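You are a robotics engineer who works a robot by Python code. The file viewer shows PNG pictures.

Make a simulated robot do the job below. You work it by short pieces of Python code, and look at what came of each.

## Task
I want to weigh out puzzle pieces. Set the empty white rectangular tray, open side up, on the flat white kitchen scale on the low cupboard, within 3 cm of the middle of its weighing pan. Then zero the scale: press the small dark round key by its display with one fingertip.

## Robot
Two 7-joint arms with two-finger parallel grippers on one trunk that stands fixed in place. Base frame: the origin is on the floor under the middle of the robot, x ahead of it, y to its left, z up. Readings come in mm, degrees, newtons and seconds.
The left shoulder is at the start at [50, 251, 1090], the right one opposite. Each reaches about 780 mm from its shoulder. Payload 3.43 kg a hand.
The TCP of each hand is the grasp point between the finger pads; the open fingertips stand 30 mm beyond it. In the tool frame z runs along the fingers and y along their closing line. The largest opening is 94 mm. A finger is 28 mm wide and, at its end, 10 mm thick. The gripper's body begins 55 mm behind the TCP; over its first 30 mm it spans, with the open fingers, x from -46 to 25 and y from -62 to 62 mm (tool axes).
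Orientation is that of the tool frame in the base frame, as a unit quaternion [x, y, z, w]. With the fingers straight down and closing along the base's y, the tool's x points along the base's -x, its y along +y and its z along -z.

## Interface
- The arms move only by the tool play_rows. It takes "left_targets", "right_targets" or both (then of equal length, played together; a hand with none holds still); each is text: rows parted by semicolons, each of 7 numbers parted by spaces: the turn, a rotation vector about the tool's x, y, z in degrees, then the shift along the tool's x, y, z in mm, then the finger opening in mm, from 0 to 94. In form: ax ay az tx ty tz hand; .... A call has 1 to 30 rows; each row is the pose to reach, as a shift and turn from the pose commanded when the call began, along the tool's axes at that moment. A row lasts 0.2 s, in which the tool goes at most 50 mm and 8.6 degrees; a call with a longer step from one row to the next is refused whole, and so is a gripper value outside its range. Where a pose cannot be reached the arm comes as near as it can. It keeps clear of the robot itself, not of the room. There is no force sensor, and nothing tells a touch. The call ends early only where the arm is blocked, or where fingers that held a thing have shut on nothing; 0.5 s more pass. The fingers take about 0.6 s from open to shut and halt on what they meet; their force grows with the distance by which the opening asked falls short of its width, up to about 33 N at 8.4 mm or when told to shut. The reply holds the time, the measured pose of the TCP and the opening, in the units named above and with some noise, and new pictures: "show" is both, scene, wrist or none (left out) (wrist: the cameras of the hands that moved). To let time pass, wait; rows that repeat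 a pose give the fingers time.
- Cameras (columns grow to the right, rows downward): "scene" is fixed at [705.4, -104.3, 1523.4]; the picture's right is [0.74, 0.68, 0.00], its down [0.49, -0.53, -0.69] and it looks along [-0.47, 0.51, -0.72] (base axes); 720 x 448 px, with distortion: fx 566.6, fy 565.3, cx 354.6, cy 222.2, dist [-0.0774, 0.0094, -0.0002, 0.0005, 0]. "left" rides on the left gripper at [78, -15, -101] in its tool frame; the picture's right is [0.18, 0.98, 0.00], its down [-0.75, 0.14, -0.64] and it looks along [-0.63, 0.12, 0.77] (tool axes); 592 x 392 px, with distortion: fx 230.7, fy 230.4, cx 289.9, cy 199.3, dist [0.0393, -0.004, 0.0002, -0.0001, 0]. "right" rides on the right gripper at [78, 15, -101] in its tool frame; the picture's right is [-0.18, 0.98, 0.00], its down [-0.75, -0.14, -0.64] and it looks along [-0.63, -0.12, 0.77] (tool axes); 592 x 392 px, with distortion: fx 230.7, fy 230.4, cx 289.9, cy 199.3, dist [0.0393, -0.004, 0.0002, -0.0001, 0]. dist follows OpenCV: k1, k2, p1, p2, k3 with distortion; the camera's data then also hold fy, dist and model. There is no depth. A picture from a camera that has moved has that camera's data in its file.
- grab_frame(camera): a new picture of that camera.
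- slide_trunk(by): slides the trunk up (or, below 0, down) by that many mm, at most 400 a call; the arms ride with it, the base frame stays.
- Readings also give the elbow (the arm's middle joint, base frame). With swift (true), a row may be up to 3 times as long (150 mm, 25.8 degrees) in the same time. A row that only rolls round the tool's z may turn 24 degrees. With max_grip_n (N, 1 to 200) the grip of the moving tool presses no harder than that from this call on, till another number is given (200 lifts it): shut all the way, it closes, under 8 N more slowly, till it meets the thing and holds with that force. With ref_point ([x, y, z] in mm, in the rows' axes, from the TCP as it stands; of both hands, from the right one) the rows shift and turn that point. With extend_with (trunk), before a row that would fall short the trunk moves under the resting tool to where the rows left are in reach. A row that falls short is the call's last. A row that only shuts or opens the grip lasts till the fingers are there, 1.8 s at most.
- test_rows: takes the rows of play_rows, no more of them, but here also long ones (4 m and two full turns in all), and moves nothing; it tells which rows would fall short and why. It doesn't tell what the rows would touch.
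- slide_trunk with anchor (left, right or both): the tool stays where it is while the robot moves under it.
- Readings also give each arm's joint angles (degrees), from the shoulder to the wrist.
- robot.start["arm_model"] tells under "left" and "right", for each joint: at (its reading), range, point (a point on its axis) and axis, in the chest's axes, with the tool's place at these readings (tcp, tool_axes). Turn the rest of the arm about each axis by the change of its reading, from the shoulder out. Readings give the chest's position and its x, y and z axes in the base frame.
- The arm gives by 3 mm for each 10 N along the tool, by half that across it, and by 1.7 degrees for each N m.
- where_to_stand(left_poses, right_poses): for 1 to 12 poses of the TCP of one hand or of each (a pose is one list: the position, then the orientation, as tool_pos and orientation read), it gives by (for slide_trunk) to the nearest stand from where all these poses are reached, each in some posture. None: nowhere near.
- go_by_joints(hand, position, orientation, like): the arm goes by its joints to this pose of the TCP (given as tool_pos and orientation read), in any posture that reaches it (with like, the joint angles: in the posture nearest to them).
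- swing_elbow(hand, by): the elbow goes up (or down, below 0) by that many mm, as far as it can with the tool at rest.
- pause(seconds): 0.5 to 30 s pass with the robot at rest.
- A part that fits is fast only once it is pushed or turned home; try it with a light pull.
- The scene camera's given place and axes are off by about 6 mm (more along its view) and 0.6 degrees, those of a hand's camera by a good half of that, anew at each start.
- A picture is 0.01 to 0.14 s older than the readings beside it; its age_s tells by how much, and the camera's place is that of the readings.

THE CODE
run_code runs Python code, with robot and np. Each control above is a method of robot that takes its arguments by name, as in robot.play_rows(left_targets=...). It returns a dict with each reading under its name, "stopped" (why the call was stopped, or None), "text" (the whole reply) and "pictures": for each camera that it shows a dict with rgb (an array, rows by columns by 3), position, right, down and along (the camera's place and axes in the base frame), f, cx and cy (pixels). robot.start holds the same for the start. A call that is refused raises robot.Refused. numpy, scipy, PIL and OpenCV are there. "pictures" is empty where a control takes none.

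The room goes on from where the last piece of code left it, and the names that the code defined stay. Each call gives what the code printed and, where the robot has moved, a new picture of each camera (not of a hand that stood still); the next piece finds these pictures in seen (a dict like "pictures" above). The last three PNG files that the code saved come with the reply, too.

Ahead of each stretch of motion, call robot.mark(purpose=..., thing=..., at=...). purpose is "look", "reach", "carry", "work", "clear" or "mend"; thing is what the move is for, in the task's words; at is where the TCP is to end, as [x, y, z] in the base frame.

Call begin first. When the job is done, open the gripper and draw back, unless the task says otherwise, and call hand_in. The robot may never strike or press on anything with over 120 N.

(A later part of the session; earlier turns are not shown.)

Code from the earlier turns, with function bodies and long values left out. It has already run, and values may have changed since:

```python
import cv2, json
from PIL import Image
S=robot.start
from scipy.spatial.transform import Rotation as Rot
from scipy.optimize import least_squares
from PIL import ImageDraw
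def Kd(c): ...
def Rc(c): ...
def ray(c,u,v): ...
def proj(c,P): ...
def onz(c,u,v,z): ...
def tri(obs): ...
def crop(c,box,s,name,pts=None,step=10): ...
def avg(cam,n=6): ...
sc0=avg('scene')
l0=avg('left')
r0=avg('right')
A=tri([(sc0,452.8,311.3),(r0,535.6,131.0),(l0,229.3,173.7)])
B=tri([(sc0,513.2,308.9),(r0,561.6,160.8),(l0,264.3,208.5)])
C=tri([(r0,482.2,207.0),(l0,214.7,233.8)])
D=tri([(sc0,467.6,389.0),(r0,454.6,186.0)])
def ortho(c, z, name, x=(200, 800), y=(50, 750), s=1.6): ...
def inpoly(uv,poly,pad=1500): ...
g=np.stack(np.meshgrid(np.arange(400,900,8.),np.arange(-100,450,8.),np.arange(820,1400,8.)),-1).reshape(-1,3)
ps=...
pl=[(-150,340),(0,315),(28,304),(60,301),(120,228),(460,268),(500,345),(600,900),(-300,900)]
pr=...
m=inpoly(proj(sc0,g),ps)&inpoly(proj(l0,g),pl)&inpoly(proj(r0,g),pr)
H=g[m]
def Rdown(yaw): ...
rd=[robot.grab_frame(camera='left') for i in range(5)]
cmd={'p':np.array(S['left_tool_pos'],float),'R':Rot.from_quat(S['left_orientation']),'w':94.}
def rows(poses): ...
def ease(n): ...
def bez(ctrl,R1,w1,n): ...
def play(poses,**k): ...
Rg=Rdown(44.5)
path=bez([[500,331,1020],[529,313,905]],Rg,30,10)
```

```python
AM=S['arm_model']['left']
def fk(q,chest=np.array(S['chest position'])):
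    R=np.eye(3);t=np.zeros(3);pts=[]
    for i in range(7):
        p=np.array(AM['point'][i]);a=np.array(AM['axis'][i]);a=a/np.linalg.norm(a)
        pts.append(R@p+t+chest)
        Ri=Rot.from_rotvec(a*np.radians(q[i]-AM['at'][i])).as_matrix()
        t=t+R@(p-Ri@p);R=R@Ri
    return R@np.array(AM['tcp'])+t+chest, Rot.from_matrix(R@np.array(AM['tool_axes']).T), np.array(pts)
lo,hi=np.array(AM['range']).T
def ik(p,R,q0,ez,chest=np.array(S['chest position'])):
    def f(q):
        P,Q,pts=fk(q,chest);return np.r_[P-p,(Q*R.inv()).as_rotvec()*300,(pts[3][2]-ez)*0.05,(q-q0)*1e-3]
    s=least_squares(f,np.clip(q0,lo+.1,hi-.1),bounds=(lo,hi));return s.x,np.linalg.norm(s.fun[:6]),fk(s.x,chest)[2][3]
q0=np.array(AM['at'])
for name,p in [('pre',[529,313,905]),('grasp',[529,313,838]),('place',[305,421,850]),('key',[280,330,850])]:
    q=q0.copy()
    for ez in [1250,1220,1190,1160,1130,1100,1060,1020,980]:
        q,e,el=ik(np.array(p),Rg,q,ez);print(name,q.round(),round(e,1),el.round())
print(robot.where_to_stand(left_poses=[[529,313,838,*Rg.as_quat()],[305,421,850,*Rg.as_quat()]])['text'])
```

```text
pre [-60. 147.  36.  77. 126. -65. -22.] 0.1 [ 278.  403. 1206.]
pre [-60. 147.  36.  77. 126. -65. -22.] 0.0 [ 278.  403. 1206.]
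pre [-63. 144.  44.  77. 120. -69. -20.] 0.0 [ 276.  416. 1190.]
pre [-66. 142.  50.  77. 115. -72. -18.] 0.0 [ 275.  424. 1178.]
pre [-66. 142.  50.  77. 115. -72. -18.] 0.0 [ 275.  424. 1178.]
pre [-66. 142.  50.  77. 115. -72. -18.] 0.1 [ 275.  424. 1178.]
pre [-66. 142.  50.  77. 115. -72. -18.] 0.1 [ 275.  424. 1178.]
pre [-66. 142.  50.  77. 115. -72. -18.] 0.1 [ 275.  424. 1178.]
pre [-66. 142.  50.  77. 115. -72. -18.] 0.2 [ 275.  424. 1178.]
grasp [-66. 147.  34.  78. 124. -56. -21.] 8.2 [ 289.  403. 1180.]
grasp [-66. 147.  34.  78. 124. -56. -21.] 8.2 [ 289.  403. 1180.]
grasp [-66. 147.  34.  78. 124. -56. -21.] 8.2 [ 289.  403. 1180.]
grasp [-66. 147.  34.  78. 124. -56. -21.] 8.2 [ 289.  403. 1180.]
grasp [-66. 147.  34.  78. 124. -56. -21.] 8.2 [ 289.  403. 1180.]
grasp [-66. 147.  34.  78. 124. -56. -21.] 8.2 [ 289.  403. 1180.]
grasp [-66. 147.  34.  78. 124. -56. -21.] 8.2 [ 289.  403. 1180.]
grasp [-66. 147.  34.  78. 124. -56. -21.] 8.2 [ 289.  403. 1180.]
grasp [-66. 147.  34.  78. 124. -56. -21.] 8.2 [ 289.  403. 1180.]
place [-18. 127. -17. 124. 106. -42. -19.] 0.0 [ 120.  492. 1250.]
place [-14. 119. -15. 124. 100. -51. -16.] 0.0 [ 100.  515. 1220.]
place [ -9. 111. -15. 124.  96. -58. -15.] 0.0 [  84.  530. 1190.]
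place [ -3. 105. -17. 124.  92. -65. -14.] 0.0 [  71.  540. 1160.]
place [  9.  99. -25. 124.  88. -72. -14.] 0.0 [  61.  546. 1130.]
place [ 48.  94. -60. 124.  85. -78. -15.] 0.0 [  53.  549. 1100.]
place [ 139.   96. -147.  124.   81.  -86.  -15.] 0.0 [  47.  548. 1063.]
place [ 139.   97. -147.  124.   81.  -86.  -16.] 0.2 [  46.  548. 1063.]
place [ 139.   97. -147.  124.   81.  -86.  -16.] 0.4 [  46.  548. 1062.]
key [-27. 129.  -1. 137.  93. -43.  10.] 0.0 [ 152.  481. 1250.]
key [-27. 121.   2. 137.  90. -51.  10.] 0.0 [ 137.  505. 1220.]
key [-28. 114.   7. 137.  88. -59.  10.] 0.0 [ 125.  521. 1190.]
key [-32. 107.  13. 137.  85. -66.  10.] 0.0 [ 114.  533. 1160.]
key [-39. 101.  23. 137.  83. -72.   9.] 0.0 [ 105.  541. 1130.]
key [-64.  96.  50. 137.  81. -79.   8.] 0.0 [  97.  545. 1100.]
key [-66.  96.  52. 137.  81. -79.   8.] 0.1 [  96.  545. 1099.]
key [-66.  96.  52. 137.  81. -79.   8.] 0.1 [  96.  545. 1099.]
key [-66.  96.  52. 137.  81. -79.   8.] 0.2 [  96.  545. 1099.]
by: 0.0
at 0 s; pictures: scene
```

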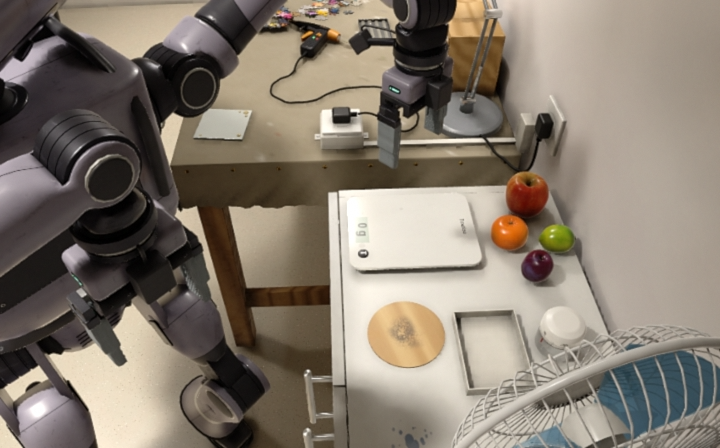

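```python
for ez in [1180,1150,1120,1090]:
    q1,e,el=ik(np.array([529,313,915]),Rg,np.array([105,42,-115,77,105,-80,-16.]),ez);print('pre',q1.round(),round(e,1),el.round())
    for s in np.linspace(0,1,7):
        P,Q,pts=fk(q0+(q1-q0)*s);print('   ',P.round(),Q.apply([0,0,1]),pts[3].round())
    for name,p in [('grasp',[529,313,838]),('mid',[420,370,890]),('place',[305,421,850]),('key',[280,330,850]),('key2',[325,335,850])]:
        q,e,el=ik(np.array(p),Rg,q1,ez-30);print(name,q.round(),round(e,1),el.round())
```

```text
pre [ 115.   39. -129.   76.  115.  -73.  -18.] 0.0 [ 274.  425. 1180.]
    [ 332.  435. 1041.] [ 0.  0. -1.] [  56.  520. 1219.]
    [338. 458. 988.] [ 0.05 -0.26 -0.97] [  43.  543. 1151.]
    [366. 433. 930.] [ 0.05 -0.45 -0.89] [  70.  548. 1090.]
    [406. 376. 889.] [-0.02 -0.55 -0.84] [ 127.  536. 1057.]
    [445. 318. 870.] [-0.1  -0.5  -0.86] [ 194.  510. 1063.]
    [483. 290. 874.] [-0.11 -0.31 -0.94] [ 248.  471. 1108.]
    [529. 313. 915.] [ 0.  0. -1.] [ 274.  425. 1180.]
grasp [ 107.   37. -133.   75.  114.  -63.  -18.] 0.0 [ 289.  417. 1150.]
mid [ 119.   64. -129.  104.   99.  -75.  -11.] 0.0 [ 179.  512. 1150.]
place [  0. 103. -19. 124.  91. -68. -14.] 0.0 [  67.  542. 1150.]
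key [ 132.   81. -147.  137.   82.  -75.    9.] 0.1 [ 101.  543. 1115.]
key2 [ 130.   71. -147.  128.   89.  -68.    5.] 0.0 [ 140.  529. 1146.]
pre [ 107.   42. -115.   76.  105.  -80.  -16.] 0.0 [ 273.  438. 1150.]
    [ 332.  435. 1041.] [ 0.  0. -1.] [  56.  520. 1219.]
    [338. 464. 995.] [ 0.05 -0.21 -0.98] [  43.  542. 1155.]
    [363. 451. 940.] [ 0.06 -0.38 -0.92] [  66.  548. 1095.]
    [403. 405. 898.] [ 0.01 -0.47 -0.88] [ 117.  539. 1059.]
    [445. 351. 878.] [-0.06 -0.44 -0.9 ] [ 180.  516. 1056.]
    [485. 314. 881.] [-0.08 -0.28 -0.96] [ 237.  482. 1089.]
    [529. 313. 915.] [ 0.  0. -1.] [ 273.  438. 1150.]
grasp [  99.   41. -119.   75.  103.  -70.  -15.] 0.0 [ 283.  433. 1120.]
mid [ 106.   68. -112.  104.   94.  -82.  -10.] 0.0 [ 176.  519. 1120.]
place [ 16.  97. -31. 124.  87. -74. -14.] 0.0 [  58.  547. 1120.]
key [ 132.   81. -147.  137.   82.  -75.    9.] 0.0 [ 101.  543. 1115.]
key2 [ 118.   76. -132.  128.   86.  -74.    5.] 0.0 [ 133.  535. 1120.]
pre [  98.   44. -101.   76.   97.  -87.  -14.] 0.0 [ 273.  445. 1120.]
    [ 332.  435. 1041.] [ 0.  0. -1.] [  56.  520. 1219.]
    [ 338.  468. 1000.] [ 0.05 -0.18 -0.98] [  44.  541. 1157.]
    [362. 464. 949.] [ 0.06 -0.32 -0.94] [  64.  548. 1099.]
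    [400. 428. 907.] [ 0.02 -0.4  -0.92] [ 110.  541. 1060.]
    [443. 377. 885.] [-0.04 -0.38 -0.92] [ 170.  520. 1049.]
    [486. 333. 887.] [-0.06 -0.24 -0.97] [ 229.  487. 1071.]
    [529. 313. 915.] [-0. -0. -1.] [ 273.  445. 1120.]
grasp [  91.   43. -104.   75.   94.  -77.  -14.] 0.0 [ 278.  441. 1090.]
mid [ 90.  69. -92. 104.  89. -88. -10.] 0.0 [ 174.  521. 1090.]
place [ 80.  93. -91. 124.  84. -80. -15.] 0.0 [  51.  549. 1090.]
key [  98.   85. -111.  137.   81.  -81.    8.] 0.0 [  94.  545. 1090.]
key2 [  93.   79. -105.  128.   83.  -80.    4.] 0.0 [ 126.  539. 1090.]
pre [ 89.  45. -86.  76.  89. -93. -14.] 0.0 [ 273.  447. 1090.]
    [ 332.  435. 1041.] [ 0.  0. -1.] [  56.  520. 1219.]
    [ 339.  471. 1004.] [ 0.05 -0.15 -0.99] [  45.  541. 1158.]
    [361. 473. 956.] [ 0.06 -0.27 -0.96] [  64.  548. 1101.]
    [397. 445. 915.] [ 0.03 -0.34 -0.94] [ 107.  541. 1058.]
    [442. 399. 891.] [-0.02 -0.33 -0.94] [ 164.  521. 1041.]
    [486. 350. 891.] [-0.04 -0.21 -0.98] [ 224.  489. 1052.]
    [529. 313. 915.] [ 0. -0. -1.] [ 273.  447. 1090.]
grasp [ 82.  44. -89.  75.  86. -84. -14.] 0.0 [ 274.  444. 1060.]
mid [ 73.  68. -72. 104.  85. -94. -10.] 0.0 [ 174.  520. 1060.]
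place [ 139.   96. -147.  124.   81.  -86.  -15.] 0.0 [  47.  548. 1063.]
key [ 36.  84. -47. 137.  79. -87.   7.] 0.0 [  88.  545. 1060.]
key2 [ 62.  78. -71. 128.  81. -87.   3.] 0.0 [ 121.  538. 1060.]
at 0 s; pictures: none, as the robot has not moved
```

```python
robot.mark(purpose='reach',thing='empty white rectangular tray',at=[529,313,838])
pre=np.array([529,313,930.])
r=robot.go_by_joints(hand='left',position=list(pre),orientation=list(Rg.as_quat()),like=[92,44,-88,76,90,-94,-14])
print(r['text'])
cmd.update(p=pre.copy(),R=Rg)
l1=avg('left');sc1=avg('scene')
T0=np.array([A[0],B[0],C[0],D[0]])
crop(l1,(100,40,500,280),3,'a.png',pts=proj(l1,T0),step=20)
```

```text
time: 3.5
left_tool_pos: [528.8, 312.0, 930.6]
left_orientation: [0.386, 0.922, -0.002, 0.0]
left_width: 93.8
left_joint angles: [91.1, 45.1, -86.1, 76.9, 89.8, -94.6, -13.7]
left_elbow: [275.5, 449.7, 1097.4]
right_tool_pos: [341.9, 5.4, 1067.5]
right_orientation: [0.0, 1.0, 0.0, -0.001]
right_width: 94.1
right_joint angles: [113.3, 9.1, -83.1, 95.8, -65.8, 97.6, -90.3]
right_elbow: [318.3, -278.0, 1211.3]
trunk travel left (down, up): [-306.0, 126.0]
chest position: [0.7, 0.9, 1091.5]
chest axes: [[1.0, 0.0, -0.0001], [0.0, 1.0, 0.0], [0.0001, 0.0, 1.0]]
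at 3 s; pictures: scene, left, a.png
```

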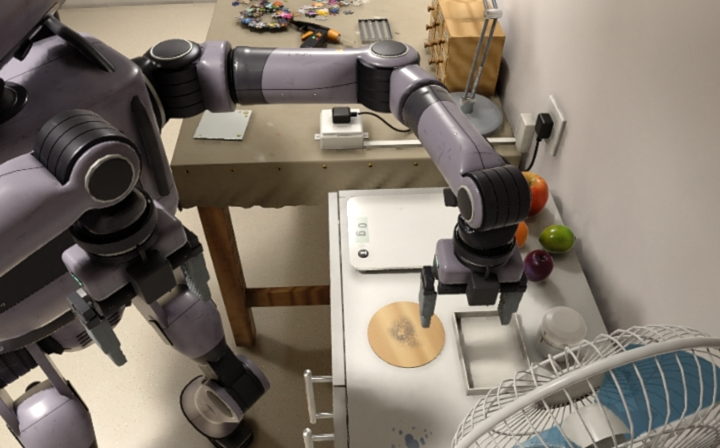

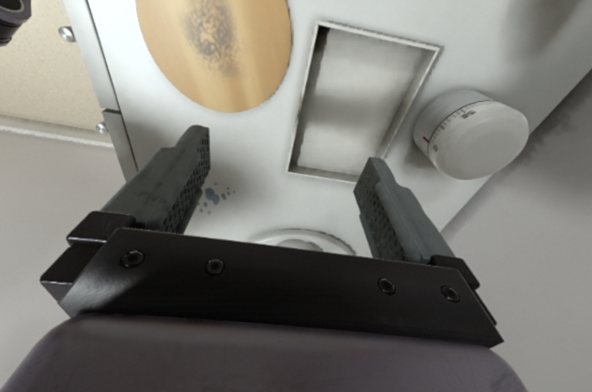

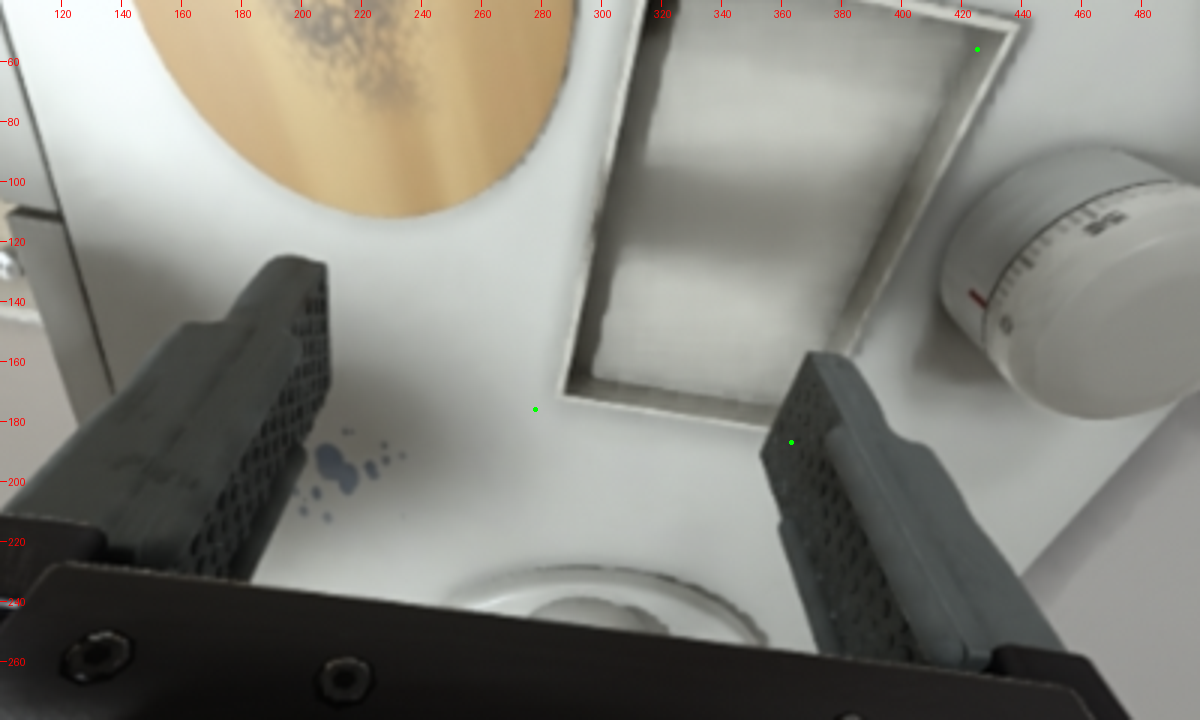

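```python
r1=r
tp=np.array(r['left_tool_pos']);tR=Rot.from_quat(r['left_orientation'])
ft=np.array([[x,y,30] for x in(-14,14) for y in(-57,-47,47,57)])
print({k:v for k,v in l1.items() if k!='rgb'})
print(tR.inv().apply(l1['position']-tp), (Rc(l1)@tR.as_matrix()).round(4).tolist())
crop(l1,(270,5,460,200),5,'a.png',pts=proj(l1,tp+tR.apply(ft)))
crop(l1,(90,90,260,230),6,'b.png',pts=proj(l1,tp+tR.apply(ft)))
crop(sc1,(400,230,550,350),7,'c.png',pts=proj(sc1,tp+tR.apply(ft)))
```

```text
{'position': array([ 464.5,  359.1, 1029.8]), 'right': array([ 0.57,  0.82, -0.  ]), 'down': array([ 0.63, -0.44,  0.64]), 'along': array([ 0.53, -0.37, -0.77]), 'f': 230.7, 'cx': 289.9, 'cy': 199.3, 'fy': 230.4, 'dist': array([ 0.04, -0.  ,  0.  , -0.  ,  0.  ]), 'model': 'radial', 'age_s': 0.039}
[ 78.52 -13.12 -99.27] [[0.1825, 0.9832, -0.0014], [-0.7532, 0.1389, -0.6429], [-0.632, 0.1184, 0.7659]]
at 3 s; pictures: a.png, b.png, c.png
```

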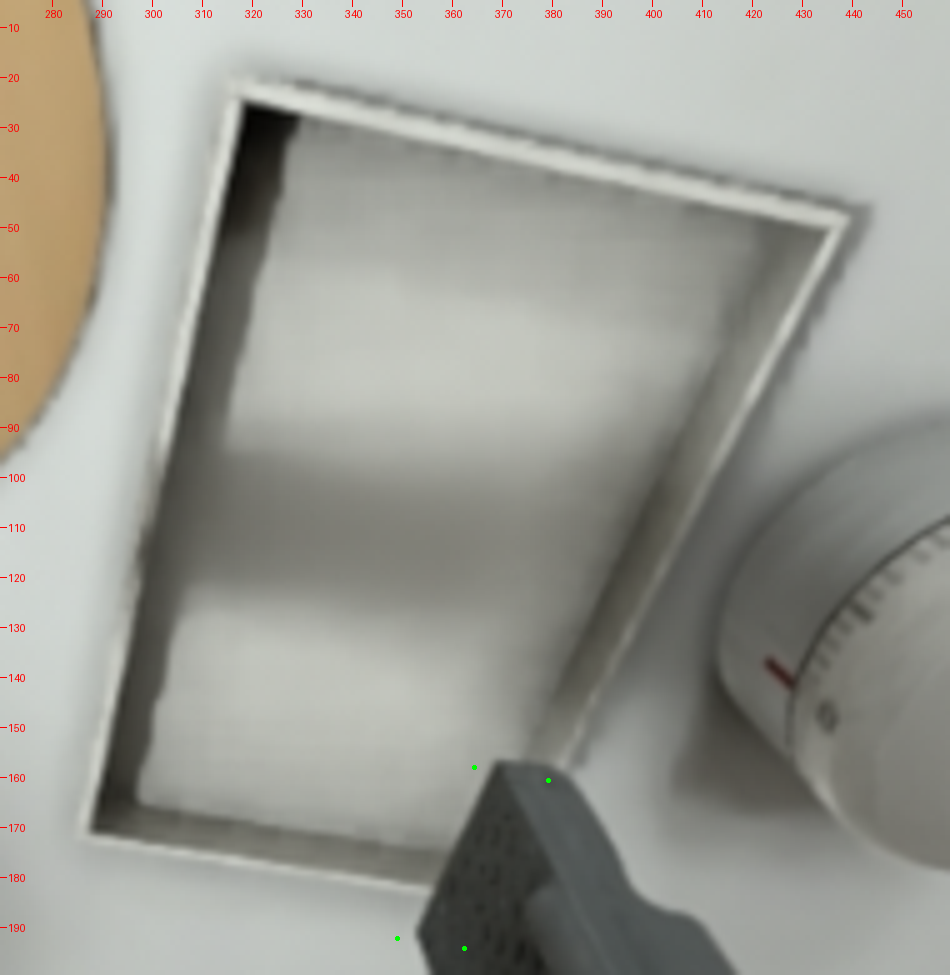

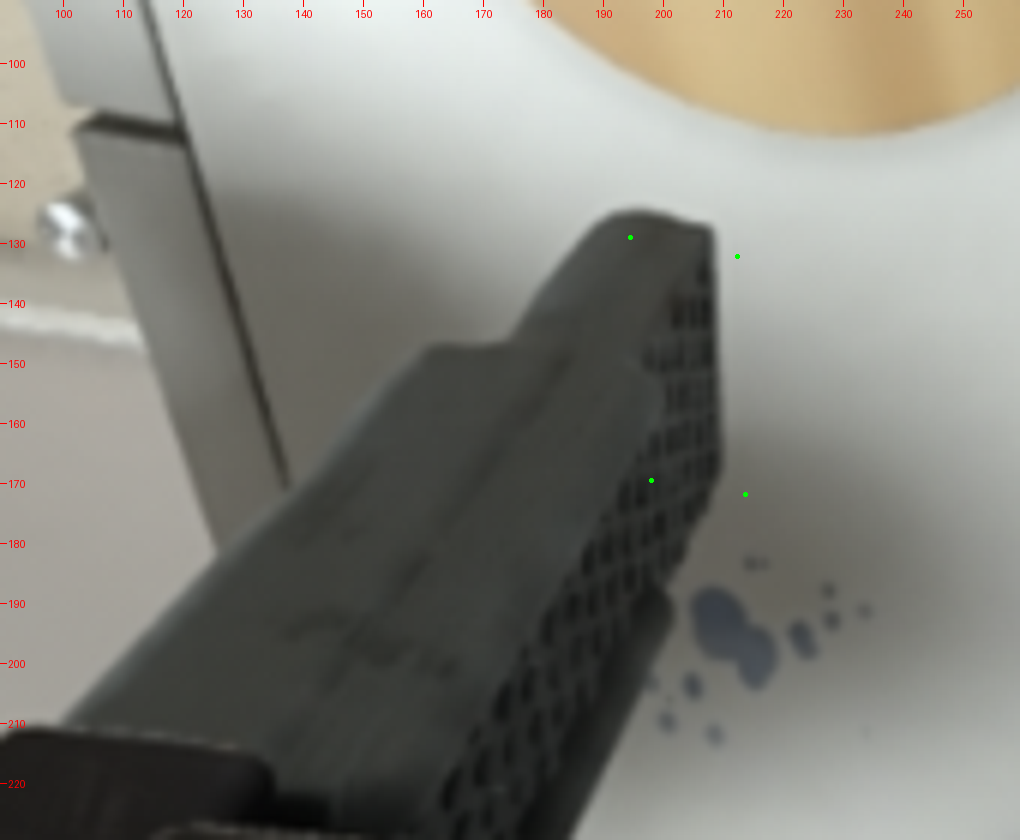

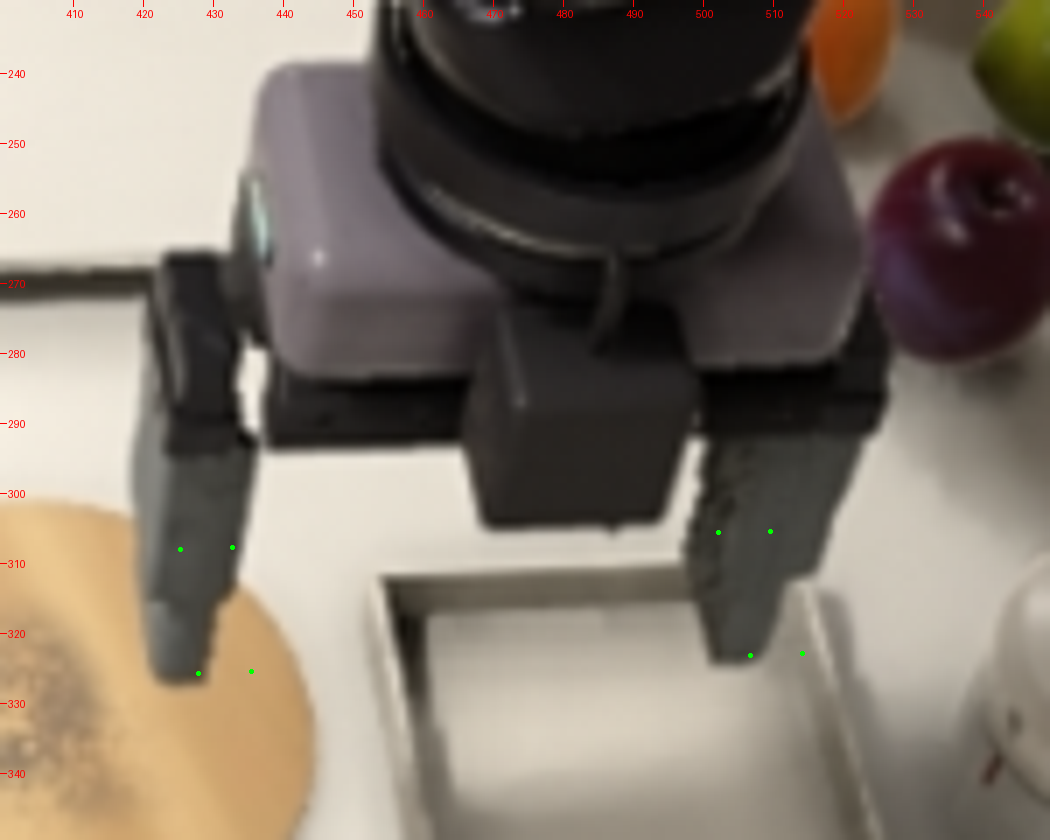

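```python
def sheet(items,name,s=8,h=22,cols=4):
    W=2*h*s;out=Image.new('RGB',(W*cols,W*((len(items)+cols-1)//cols)))
    for i,(c,u,v,pts) in enumerate(items):
        Hh,Ww=c['rgb'].shape[:2];x0=int(np.clip(u-h,0,Ww-2*h));y0=int(np.clip(v-h,0,Hh-2*h))
        crop(c,(x0,y0,x0+2*h,y0+2*h),s,'/tmp/_t.bmp',pts=pts);out.paste(Image.open('/tmp/_t.bmp'),(W*(i%cols),W*(i//cols)))
    out.save(name)
fi=np.array([[x,y,30] for x in(-14,14) for y in(-47,47)])
L0=np.array(S['left_tool_pos'])+Rot.from_quat(S['left_orientation']).apply(fi)
R0=np.array(S['right_tool_pos'])+Rot.from_quat(S['right_orientation']).apply(fi)
print(fi.tolist(),proj(sc0,L0),proj(sc0,R0),proj(r0,R0))
sheet([(sc0,411,438,None),(l0,115,184,None),(l1,215,197,None),(sc0,342,386,None),(l0,95,116,None),(r0,400,120,None),(sc0,390,155,proj(sc0,L0)),(sc0,435,125,proj(sc0,L0)),(sc0,118,355,proj(sc0,R0)),(sc0,205,292,proj(sc0,R0)),(r0,218,172,proj(r0,R0)),(r0,368,148,proj(r0,R0))],'a.png')
```

```text
[[-14, -47, 30], [-14, 47, 30], [14, -47, 30], [14, 47, 30]] [[404.02 163.35]
 [443.79 133.11]
 [388.62 154.75]
 [428.69 125.47]] [[135.49 356.55]
 [211.34 299.77]
 [120.25 339.7 ]
 [195.43 285.37]] [[229.3  191.09]
 [362.71 170.61]
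 [213.81 157.3 ]
 [363.55 131.31]]
at 3 s; pictures: a.png
```

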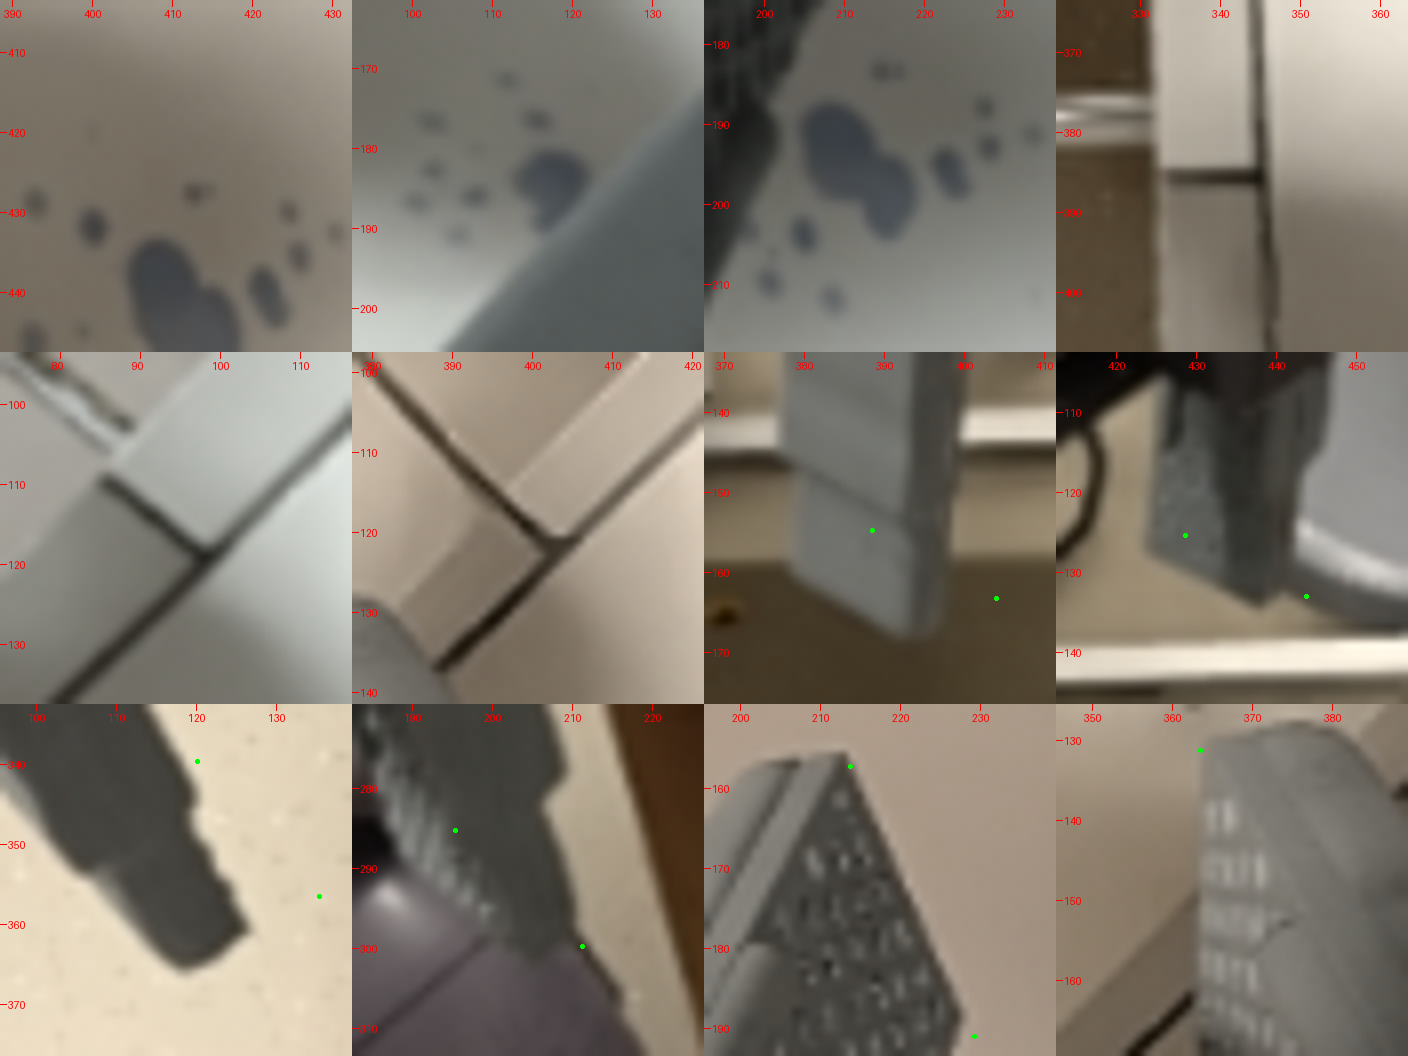

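```python
views={'sc':(sc0,'scene'),'l0':(l0,'left'),'r0':(r0,'right'),'l1':(l1,'left')}
feat={
'A':{'sc':(452.8,311.3),'r0':(535.6,131.0),'l0':(229.3,173.2),'l1':(315.6,21.8)},
'B':{'sc':(513.2,308.9),'r0':(561.6,160.8),'l0':(264.3,208.5),'l1':(439.8,47.5)},
'C':{'r0':(482.2,207),'l0':(214.7,233.8)},
'D':{'sc':(467.6,389),'r0':(454.6,186),'l1':(286,171.8)},
'Ab':{'r0':(527.6,126.2),'l0':(231.2,167.6)},
'Db':{'sc':(466.2,395.2),'r0':(449,180.7)},
'blob':{'sc':(408.7,440.5),'l0':(117.3,184.2),'l1':(209.2,193.2)},
'dot1':{'sc':(412.6,427.5),'l1':(214.5,183.3)},
'dot2':{'sc':(400,431.8),'l0':(115.5,176.4)},
'dot3':{'l1':(204.8,203.7),'l0':(107.7,185.9)},
'gap':{'sc':(345.1,385.6),'l0':(98.3,119.2),'r0':(403.2,122.3),'l1':(120,112)},
'key':{'sc':(362.8,253.0),'l0':(227.4,45.8)},
'disp1':{'sc':(369,242.1),'l0':(251.2,42.0)},
'disp2':{'sc':(367,216.5),'l0':(295.5,2.2)},
'disp3':{'sc':(355.3,242.3),'l0':(236.6,19.3)},
'spot':{'sc':(400.8,208.4),'l0':(336.8,50.8)},
'T':{'sc':(461.5,218.7),'l0':(348.5,135.2)}}
def toolof(c,side):
    # tool pose implied by a hand camera's data
    ref=S['pictures'][side];Rt=Rot.from_quat(S[side+'_orientation']).as_matrix()
    sg=1 if side=='left' else -1
    M=np.array([[0.1845*sg,0.9828,0],[-0.7531,0.1414*sg,-0.6426],[-0.6316,0.1186*sg,0.7662]])
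    R=Rot.from_matrix(Rc(c).T@M); return c['position']-R.apply([78,-15*sg,-101]),R
for n,(c,s) in views.items():
    if s!='scene': print(n,toolof(c,s)[0],toolof(c,s)[1].as_quat())
def tw(v,x): 
    p,R=toolof(*views[v]);return p+R.apply(x)
known=[('l1',tw('l1',[14,-47,30]),(208.3,127)),('l1',tw('l1',[-14,-47,30]),(209.7,167)),('l1',tw('l1',[14,47,30]),(368.5,156.5)),('l1',tw('l1',[-14,47,30]),(352.7,191)),
('sc',tw('l1',[-14,-47,30]),(429,327)),('sc',tw('l1',[-14,47,30]),(501,324.3)),
('sc',tw('l0',[14,47,30]),(423.5,127.3)),('sc',tw('l0',[-14,47,30]),(438,134.6)),('sc',tw('r0',[-14,-47,30]),(126.8,361)),
('r0',tw('r0',[14,-47,30]),(213.3,155.4)),('r0',tw('r0',[-14,-47,30]),(228.2,188.7)),('r0',tw('r0',[14,47,30]),(363.7,130))]
def adj(c,d):
    c2=dict(c);R=Rc(c);c2['position']=c['position']+R.T@d[:3]
    R2=Rot.from_rotvec(d[3:6],degrees=True).as_matrix()@R
    c2['right'],c2['down'],c2['along']=R2;return c2
groups=[['A','B','C','D'],['Ab','Db','blob','dot1','dot2','dot3'],['disp1','disp2','disp3','spot','T']]
def BA():
    global cal,pts,cams
    names=list(feat);vn=list(views)
    P0=np.array([tri([(views[v][0],*uv) for v,uv in feat[n].items()])[0] for n in names])
    def unpack(x):
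        cal={'scene':x[:6],'left':x[6:12],'right':x[12:18]}
        dv=x[18:18+6*len(vn)].reshape(-1,6)
        cams={v:adj(views[v][0],cal[views[v][1]]+dv[i]) for i,v in enumerate(vn)}
        return cal,dv,cams,dict(zip(names,x[18+6*len(vn):].reshape(-1,3)))
    def f(x):
        cal,dv,cams,pts=unpack(x)
        r=[cal['scene']/[5,5,9,.5,.5,.5],cal['left']/[3,3,5,.3,.3,.3],cal['right']/[3,3,5,.3,.3,.3],(dv/[.6,.6,.6,.1,.1,.1]).ravel()]
        for n in names:
            for v,uv in feat[n].items(): r.append((proj(cams[v],pts[n])[0]-uv)/0.5)
        for v,P,uv in known: r.append((proj(cams[v],P)[0]-uv)/1.0)
        for gq in groups:
            z=np.array([pts[n][2] for n in gq]);r.append((z-z.mean())/0.5)
        return np.concatenate(r)
    s=least_squares(f,np.r_[np.zeros(18+6*len(vn)),P0.ravel()],loss='soft_l1')
    cal,dv,cams,pts=unpack(s.x);print(cal,'\n',dv,s.cost)
    for n in names: print(n,pts[n],[(proj(cams[v],pts[n])[0]-uv).round(1).tolist() for v,uv in feat[n].items()])
    print([(proj(cams[v],P)[0]-uv).round(1).tolist() for v,P,uv in known])
BA()
```

```text
l0 [ 333.93  437.33 1041.41] [ 0.  1. -0.  0.]
r0 [ 341.27    5.15 1067.79] [ 0.  1.  0. -0.]
l1 [529.79 313.64 928.9 ] [ 0.39  0.92 -0.    0.  ]
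{'scene': array([ 3.4 , -3.33, -0.96,  0.03, -0.49, -0.27]), 'left': array([ 1.54, -0.67,  8.08,  0.01, -0.15,  0.17]), 'right': array([-0.28,  0.81,  0.03, -0.04, -0.1 ,  0.18])} 
 [[ 0.04 -0.04 -0.    0.   -0.01 -0.01]
 [ 0.07 -0.15  0.03 -0.04 -0.06 -0.  ]
 [-0.01  0.03  0.   -0.   -0.01  0.02]
 [-0.01  0.12  0.03  0.04  0.04  0.02]] 13.250061435817639
A [488.33 365.94 815.31] [[-0.4, 0.4], [-0.4, 0.3], [-0.6, 0.4], [0.3, -0.5]]
B [554.81 433.07 815.09] [[0.1, -0.2], [0.3, -0.0], [0.1, -0.1], [-0.2, 0.2]]
C [644.4  341.37 815.27] [[-0.1, -0.1], [0.1, 0.1]]
D [578.86 275.54 815.15] [[0.3, -0.0], [0.1, -0.1], [-0.2, 0.0]]
Ab [487.32 366.95 798.11] [[-0.1, -0.0], [0.1, -0.0]]
Db [579.36 274.83 797.97] [[-0.2, 0.1], [0.3, 0.1]]
blob [560.12 171.4  797.98] [[0.1, -0.1], [0.1, -0.5], [-0.1, 0.4]]
dot1 [552.76 188.66 798.01] [[-0.0, -0.0], [0.0, 0.0]]
dot2 [544.01 172.72 798.05] [[-0.1, 0.0], [0.1, 0.0]]
dot3 [568.64 153.91 797.98] [[-0.1, 0.1], [0.2, 0.0]]
gap [443.3  175.03 794.72] [[0.1, 0.0], [-0.1, -0.0], [0.1, -0.3], [0.0, 0.1]]
key [310.77 361.95 816.87] [[0.0, 0.0], [-0.0, -0.0]]
disp1 [301.99 388.07 816.12] [[0.2, -0.2], [-0.1, -0.0]]
disp2 [259.69 430.77 816.16] [[-0.0, -0.1], [-0.0, 0.0]]
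disp3 [285.21 371.43 816.23] [[-0.2, 0.0], [0.1, 0.1]]
spot [291.5  486.36 816.22] [[0.2, -0.0], [-0.1, -0.1]]
T [386.75 536.65 816.33] [[-0.1, 0.4], [0.2, -0.0]]
[[0.5, -0.3], [0.7, 2.0], [-0.1, -1.2], [-1.0, 0.1], [0.4, 0.4], [-0.8, 0.3], [-0.7, -0.8], [-0.2, -0.4], [0.2, -0.6], [-0.2, -0.1], [0.3, 0.9], [-0.2, -0.2]]
at 3 s; pictures: none, as the robot has not moved
```

```python
Rg=Rdown(45.0)
G=np.array([534.3,321.4,834.5])
path=bez([[534.3,321.4,900],G],Rg,26,8)
ws=[60,26,26,26,26,26,26,26]
path=[(p,R,w) for (p,R,_),w in zip(path,ws)]
t=robot.test_rows(left_targets=rows(path+[(G+[0,0,60],Rg,0),([310,428,895],Rg,0),([310,428,853],Rg,0),([310,428,900],Rg,26),([285,335,870],Rg,60),([285,335,845],Rg,60)]))['text'];print(t)
if 'short' not in t or 'no row' in t.lower():
    robot.mark(purpose='reach',thing='empty white rectangular tray',at=list(G))
    r=play(path)
    l2=avg('left');sc2=avg('scene')
    T0=np.array([pts[k] for k in 'ABCD'])
    crop(l2,(150,0,550,300),3,'a.png',pts=proj(adj(l2,cal['left']),T0),step=20)
    crop(sc2,(420,280,570,410),7,'b.png',pts=proj(adj(sc2,cal['scene']),G+Rg.apply([[-14,-13,30],[-14,13,30]])))
```

```text
every row is in reach
time: 5.4
left_tool_pos: [535.0, 321.4, 834.8]
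left_orientation: [0.383, 0.924, -0.001, -0.002]
left_width: 26.1
left_joint angles: [80.7, 44.1, -87.5, 73.0, 84.9, -84.3, -16.0]
left_elbow: [275.9, 443.8, 1055.2]
right_tool_pos: [341.9, 5.4, 1067.5]
right_orientation: [0.0, 1.0, 0.0, -0.001]
right_width: 94.1
right_joint angles: [113.3, 9.2, -83.1, 95.8, -65.8, 97.6, -90.3]
right_elbow: [318.3, -278.0, 1211.3]
left joints allow a turn about the tool's z of: [150.0, -190.0]
trunk travel left (down, up): [-306.0, 126.0]
chest position: [0.6, 0.9, 1091.5]
chest axes: [[1.0, 0.0, 0.0], [0.0, 1.0, 0.0], [0.0, 0.0, 1.0]]
at 5 s; pictures: scene, left, a.png, b.png
```

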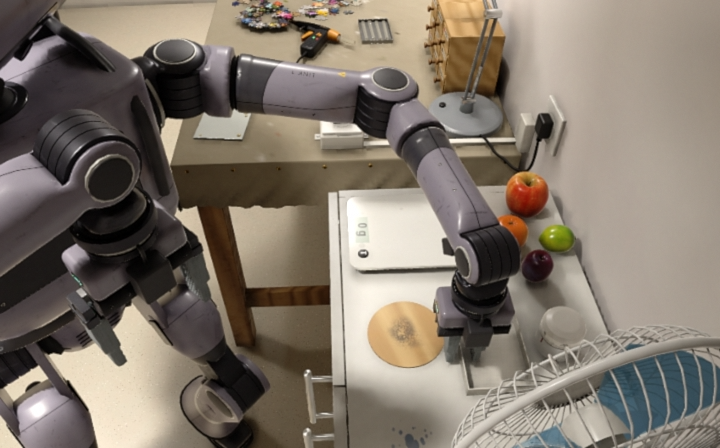

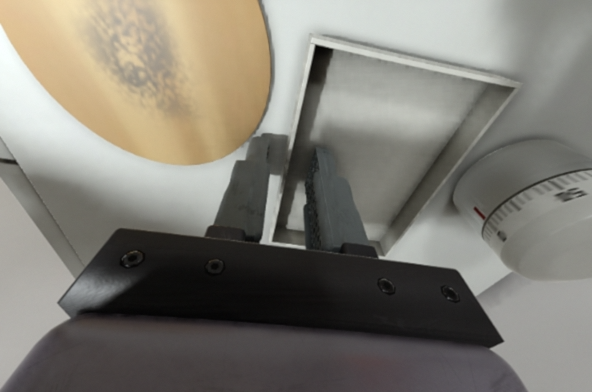

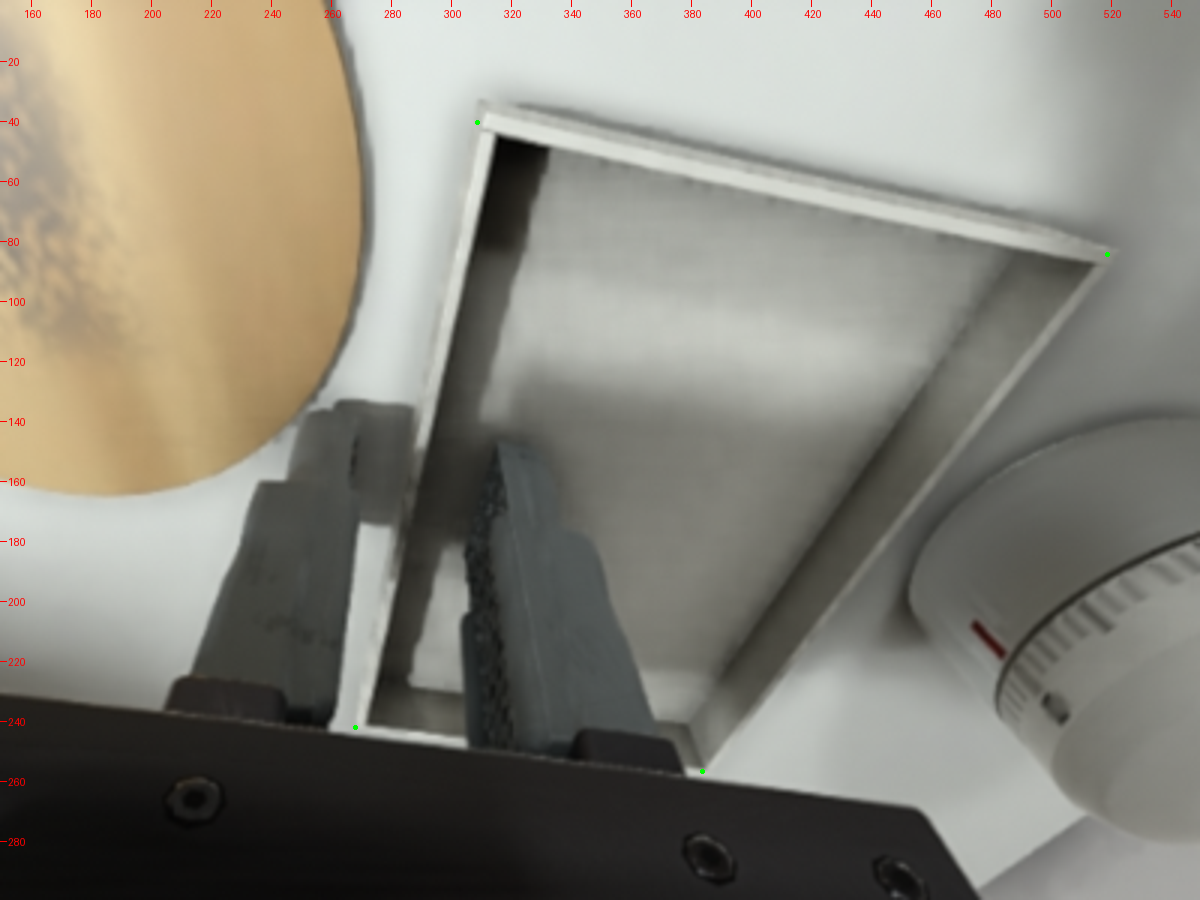

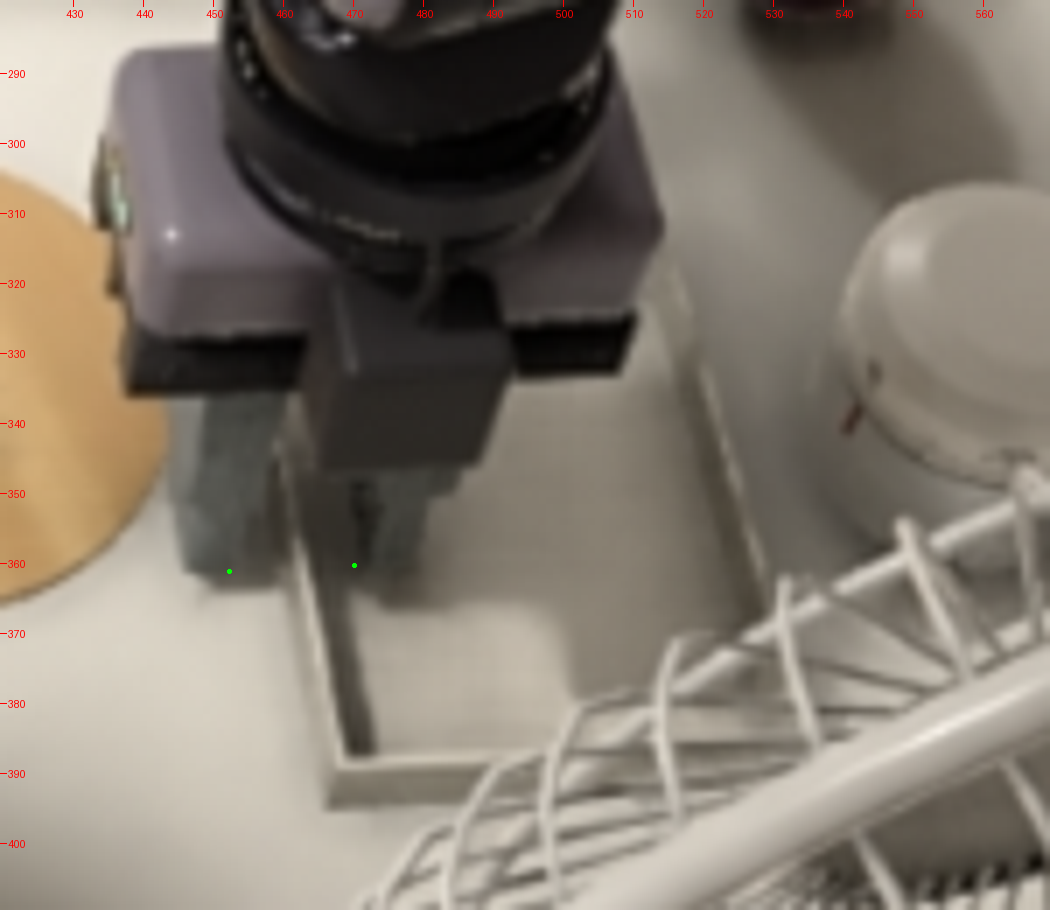

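```python
r=play([(G,Rg,0)])
l3=avg('left')
U=np.array([1,1,0])/2**.5;V=np.array([-1,1,0])/2**.5;Z=np.array([0,0,1.])
def orthouv(c,z,name,u=(420,700),v=(-20,220),s=4):
    W=int((u[1]-u[0])*s);H=int((v[1]-v[0])*s)
    uu,vv=np.meshgrid(u[0]+np.arange(W)/s,v[1]-np.arange(H)/s)
    P=uu.ravel()[:,None]*U+vv.ravel()[:,None]*V+z*Z
    uv=proj(c,P).reshape(H,W,2).astype(np.float32)
    q=(P-c['position'])@Rc(c).T
    bad=((q[:,2]<=0)|(np.hypot(q[:,0],q[:,1])/np.abs(q[:,2])>1.7)).reshape(H,W)
    im=cv2.remap(c['rgb'],uv[...,0],uv[...,1],cv2.INTER_CUBIC); im[bad]=0
    im=Image.fromarray(im);d=ImageDraw.Draw(im)
    for a in range((u[0]//20+1)*20,u[1],20):
        d.text(((a-u[0])*s-8,2),str(a),fill='red')
        for b in range((v[0]//20+1)*20,v[1],20):
            x,y=(a-u[0])*s,(v[1]-b)*s; d.line([x-2,y,x+2,y],fill='red');d.line([x,y-2,x,y+2],fill='red');d.text((2,y-5),str(b),fill='red')
    im.save(name)
orthouv(cams['sc'],816.2,'a.png');orthouv(cams['l0'],816.2,'b.png')
print('key uv',pts['key']@U,pts['key']@V,'tray',T0.mean(0)@U,T0.mean(0)@V,'G',G@U,G@V)
```

```text
time: 6.1
left_tool_pos: [535.1, 321.4, 834.7]
left_orientation: [0.383, 0.924, -0.001, -0.001]
left_width: 0.8
left_joint angles: [80.7, 44.0, -87.5, 73.0, 84.9, -84.3, -15.9]
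left_elbow: [275.9, 443.8, 1055.2]
right_tool_pos: [341.9, 5.4, 1067.5]
right_orientation: [0.0, 1.0, 0.0, -0.001]
right_width: 94.1
right_joint angles: [113.3, 9.2, -83.1, 95.8, -65.8, 97.6, -90.3]
right_elbow: [318.3, -278.0, 1211.3]
left joints allow a turn about the tool's z of: [150.0, -190.0]
trunk travel left (down, up): [-306.0, 126.0]
chest position: [0.6, 0.9, 1091.5]
chest axes: [[1.0, 0.0, 0.0], [0.0, 1.0, 0.0], [0.0, 0.0, 1.0]]
key uv 475.68818003367204 36.186626989456364 tray 650.9492387389956 -150.34449409712096 G 605.0712726613286 -150.54303371461594
at 6 s; pictures: scene, left, a.png, b.png
```

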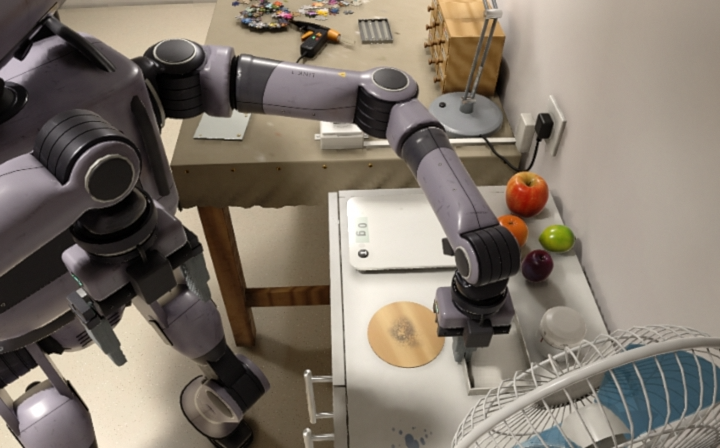

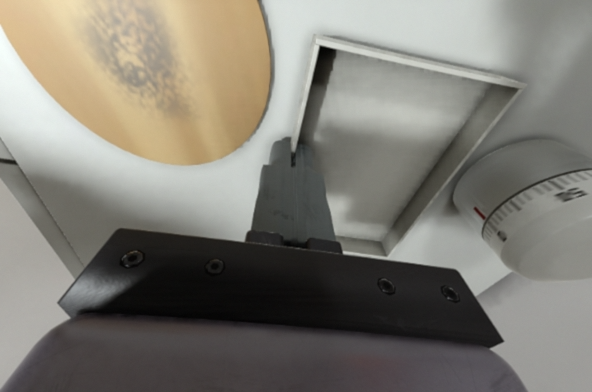

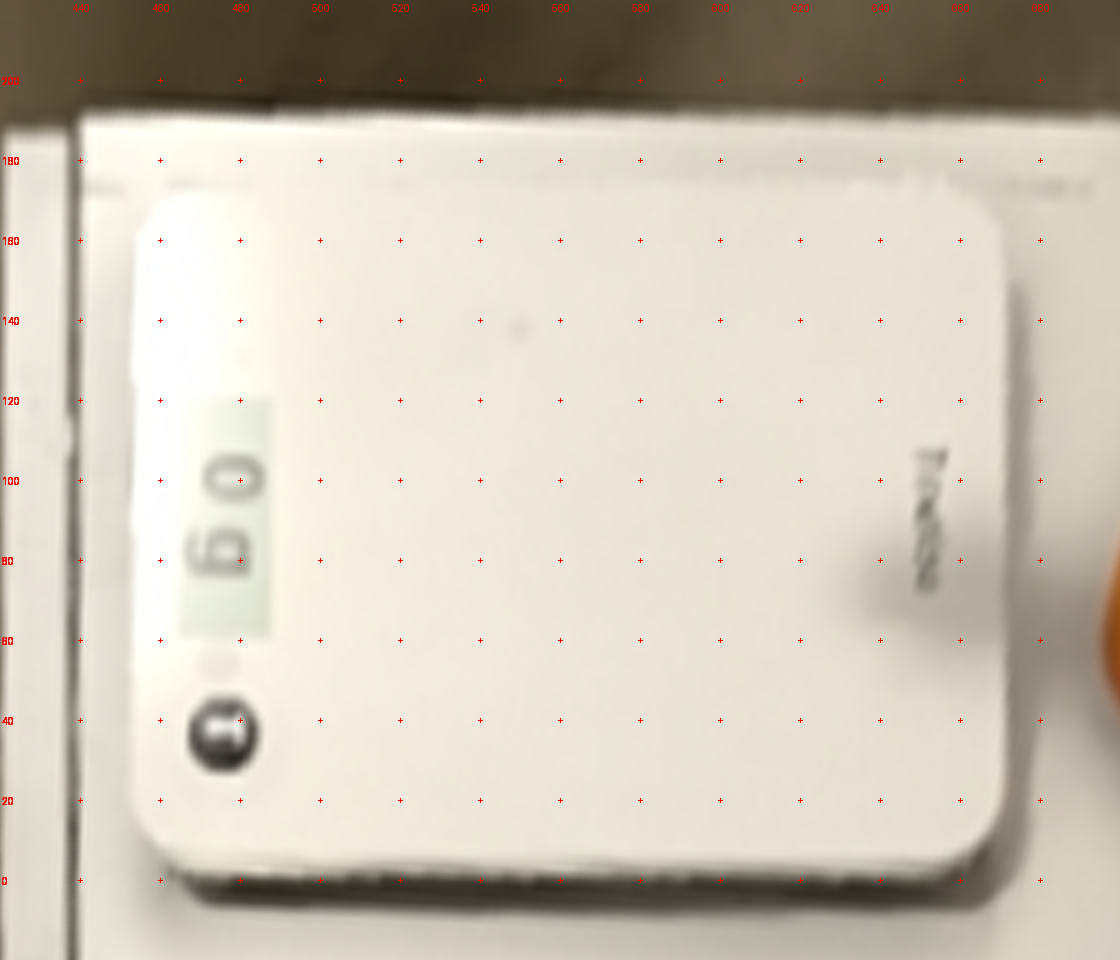

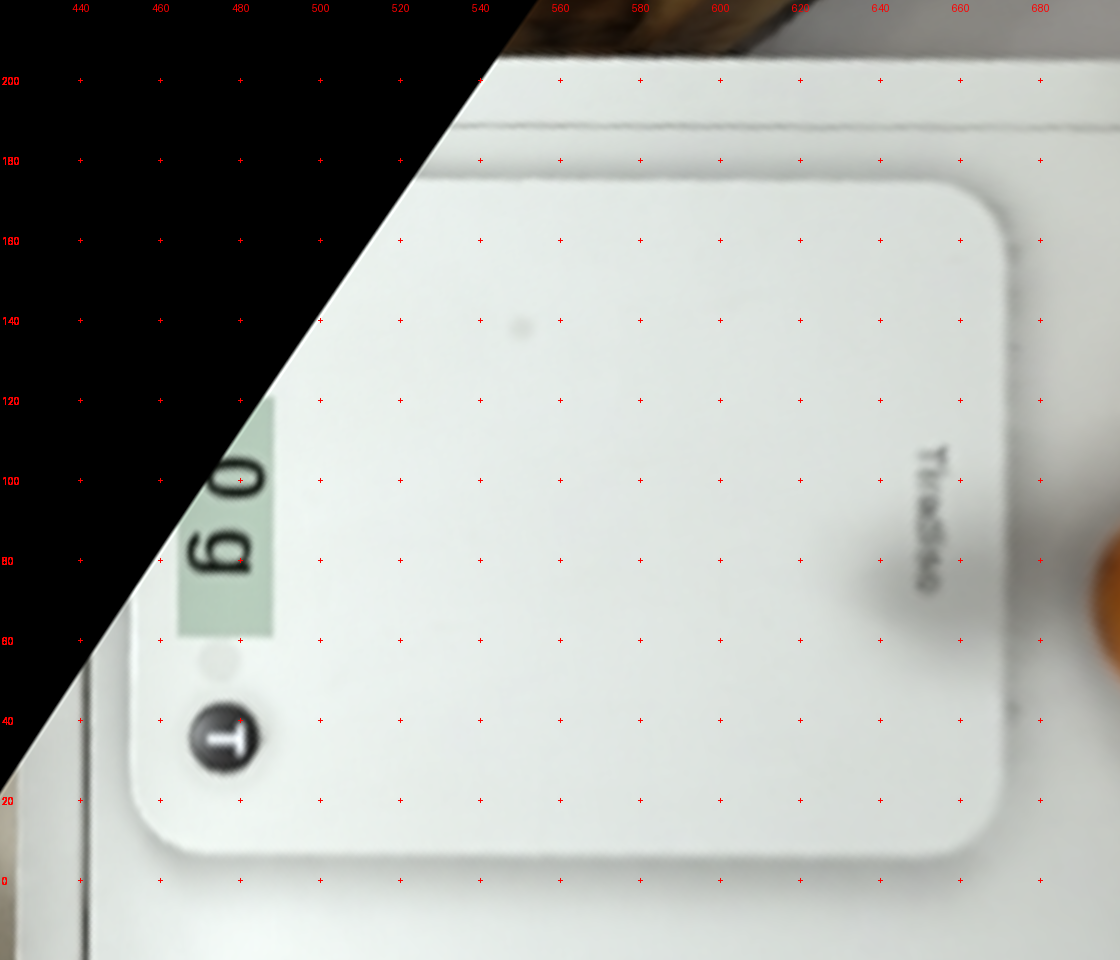

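```python
def uvz(u,v,z): return u*U+v*V+z*Z
PL=uvz(530,91,852.7)
robot.mark(purpose='carry',thing='empty white rectangular tray',at=list(PL))
path=bez([G+[0,0,75],uvz(540,-90,900),uvz(530,91,915),PL+[0,0,12]],Rg,0,14)
for p,_,_ in path: print(round(p@U),round(p@V),round(p[2]),end=' | ')
t=robot.test_rows(left_targets=rows(path))['text'];print(t)
if 'every row' in t:
    r=play(path)
    l4=avg('left');sc4=avg('scene')
    crop(l4,(0,0,592,392),2,'a.png',pts=proj(adj(l4,cal['left']),[pts[k] for k in ['key','disp1','disp2','disp3']]),step=20)
    crop(sc4,(335,170,500,285),7,'b.png')
```

```text
605 -150 838 | 604 -149 849 | 599 -144 866 | 590 -129 882 | 577 -106 892 | 565 -76 898 | 555 -45 900 | 546 -12 900 | 540 19 898 | 535 47 894 | 532 70 887 | 530 85 878 | 530 91 868 | 530 91 865 | every row is in reach
time: 9.3
left_tool_pos: [310.1, 439.6, 864.7]
left_orientation: [0.383, 0.924, -0.001, -0.002]
left_width: 0.8
left_joint angles: [78.5, 94.6, -86.5, 120.9, 86.9, -82.7, -18.5]
left_elbow: [44.1, 547.7, 1091.1]
right_tool_pos: [341.9, 5.5, 1067.5]
right_orientation: [0.0, 1.0, 0.0, -0.001]
right_width: 94.1
right_joint angles: [113.4, 9.1, -83.0, 95.7, -65.7, 97.7, -90.3]
right_elbow: [318.3, -278.0, 1211.3]
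left joints allow a turn about the tool's z of: [150.0, -190.0]
trunk travel left (down, up): [-306.0, 126.0]
chest position: [0.9, 0.4, 1090.1]
chest axes: [[1.0, 0.0, 0.0], [0.0, 1.0, 0.0], [0.0, 0.0, 1.0]]
at 9 s; pictures: scene, left, a.png, b.png
```

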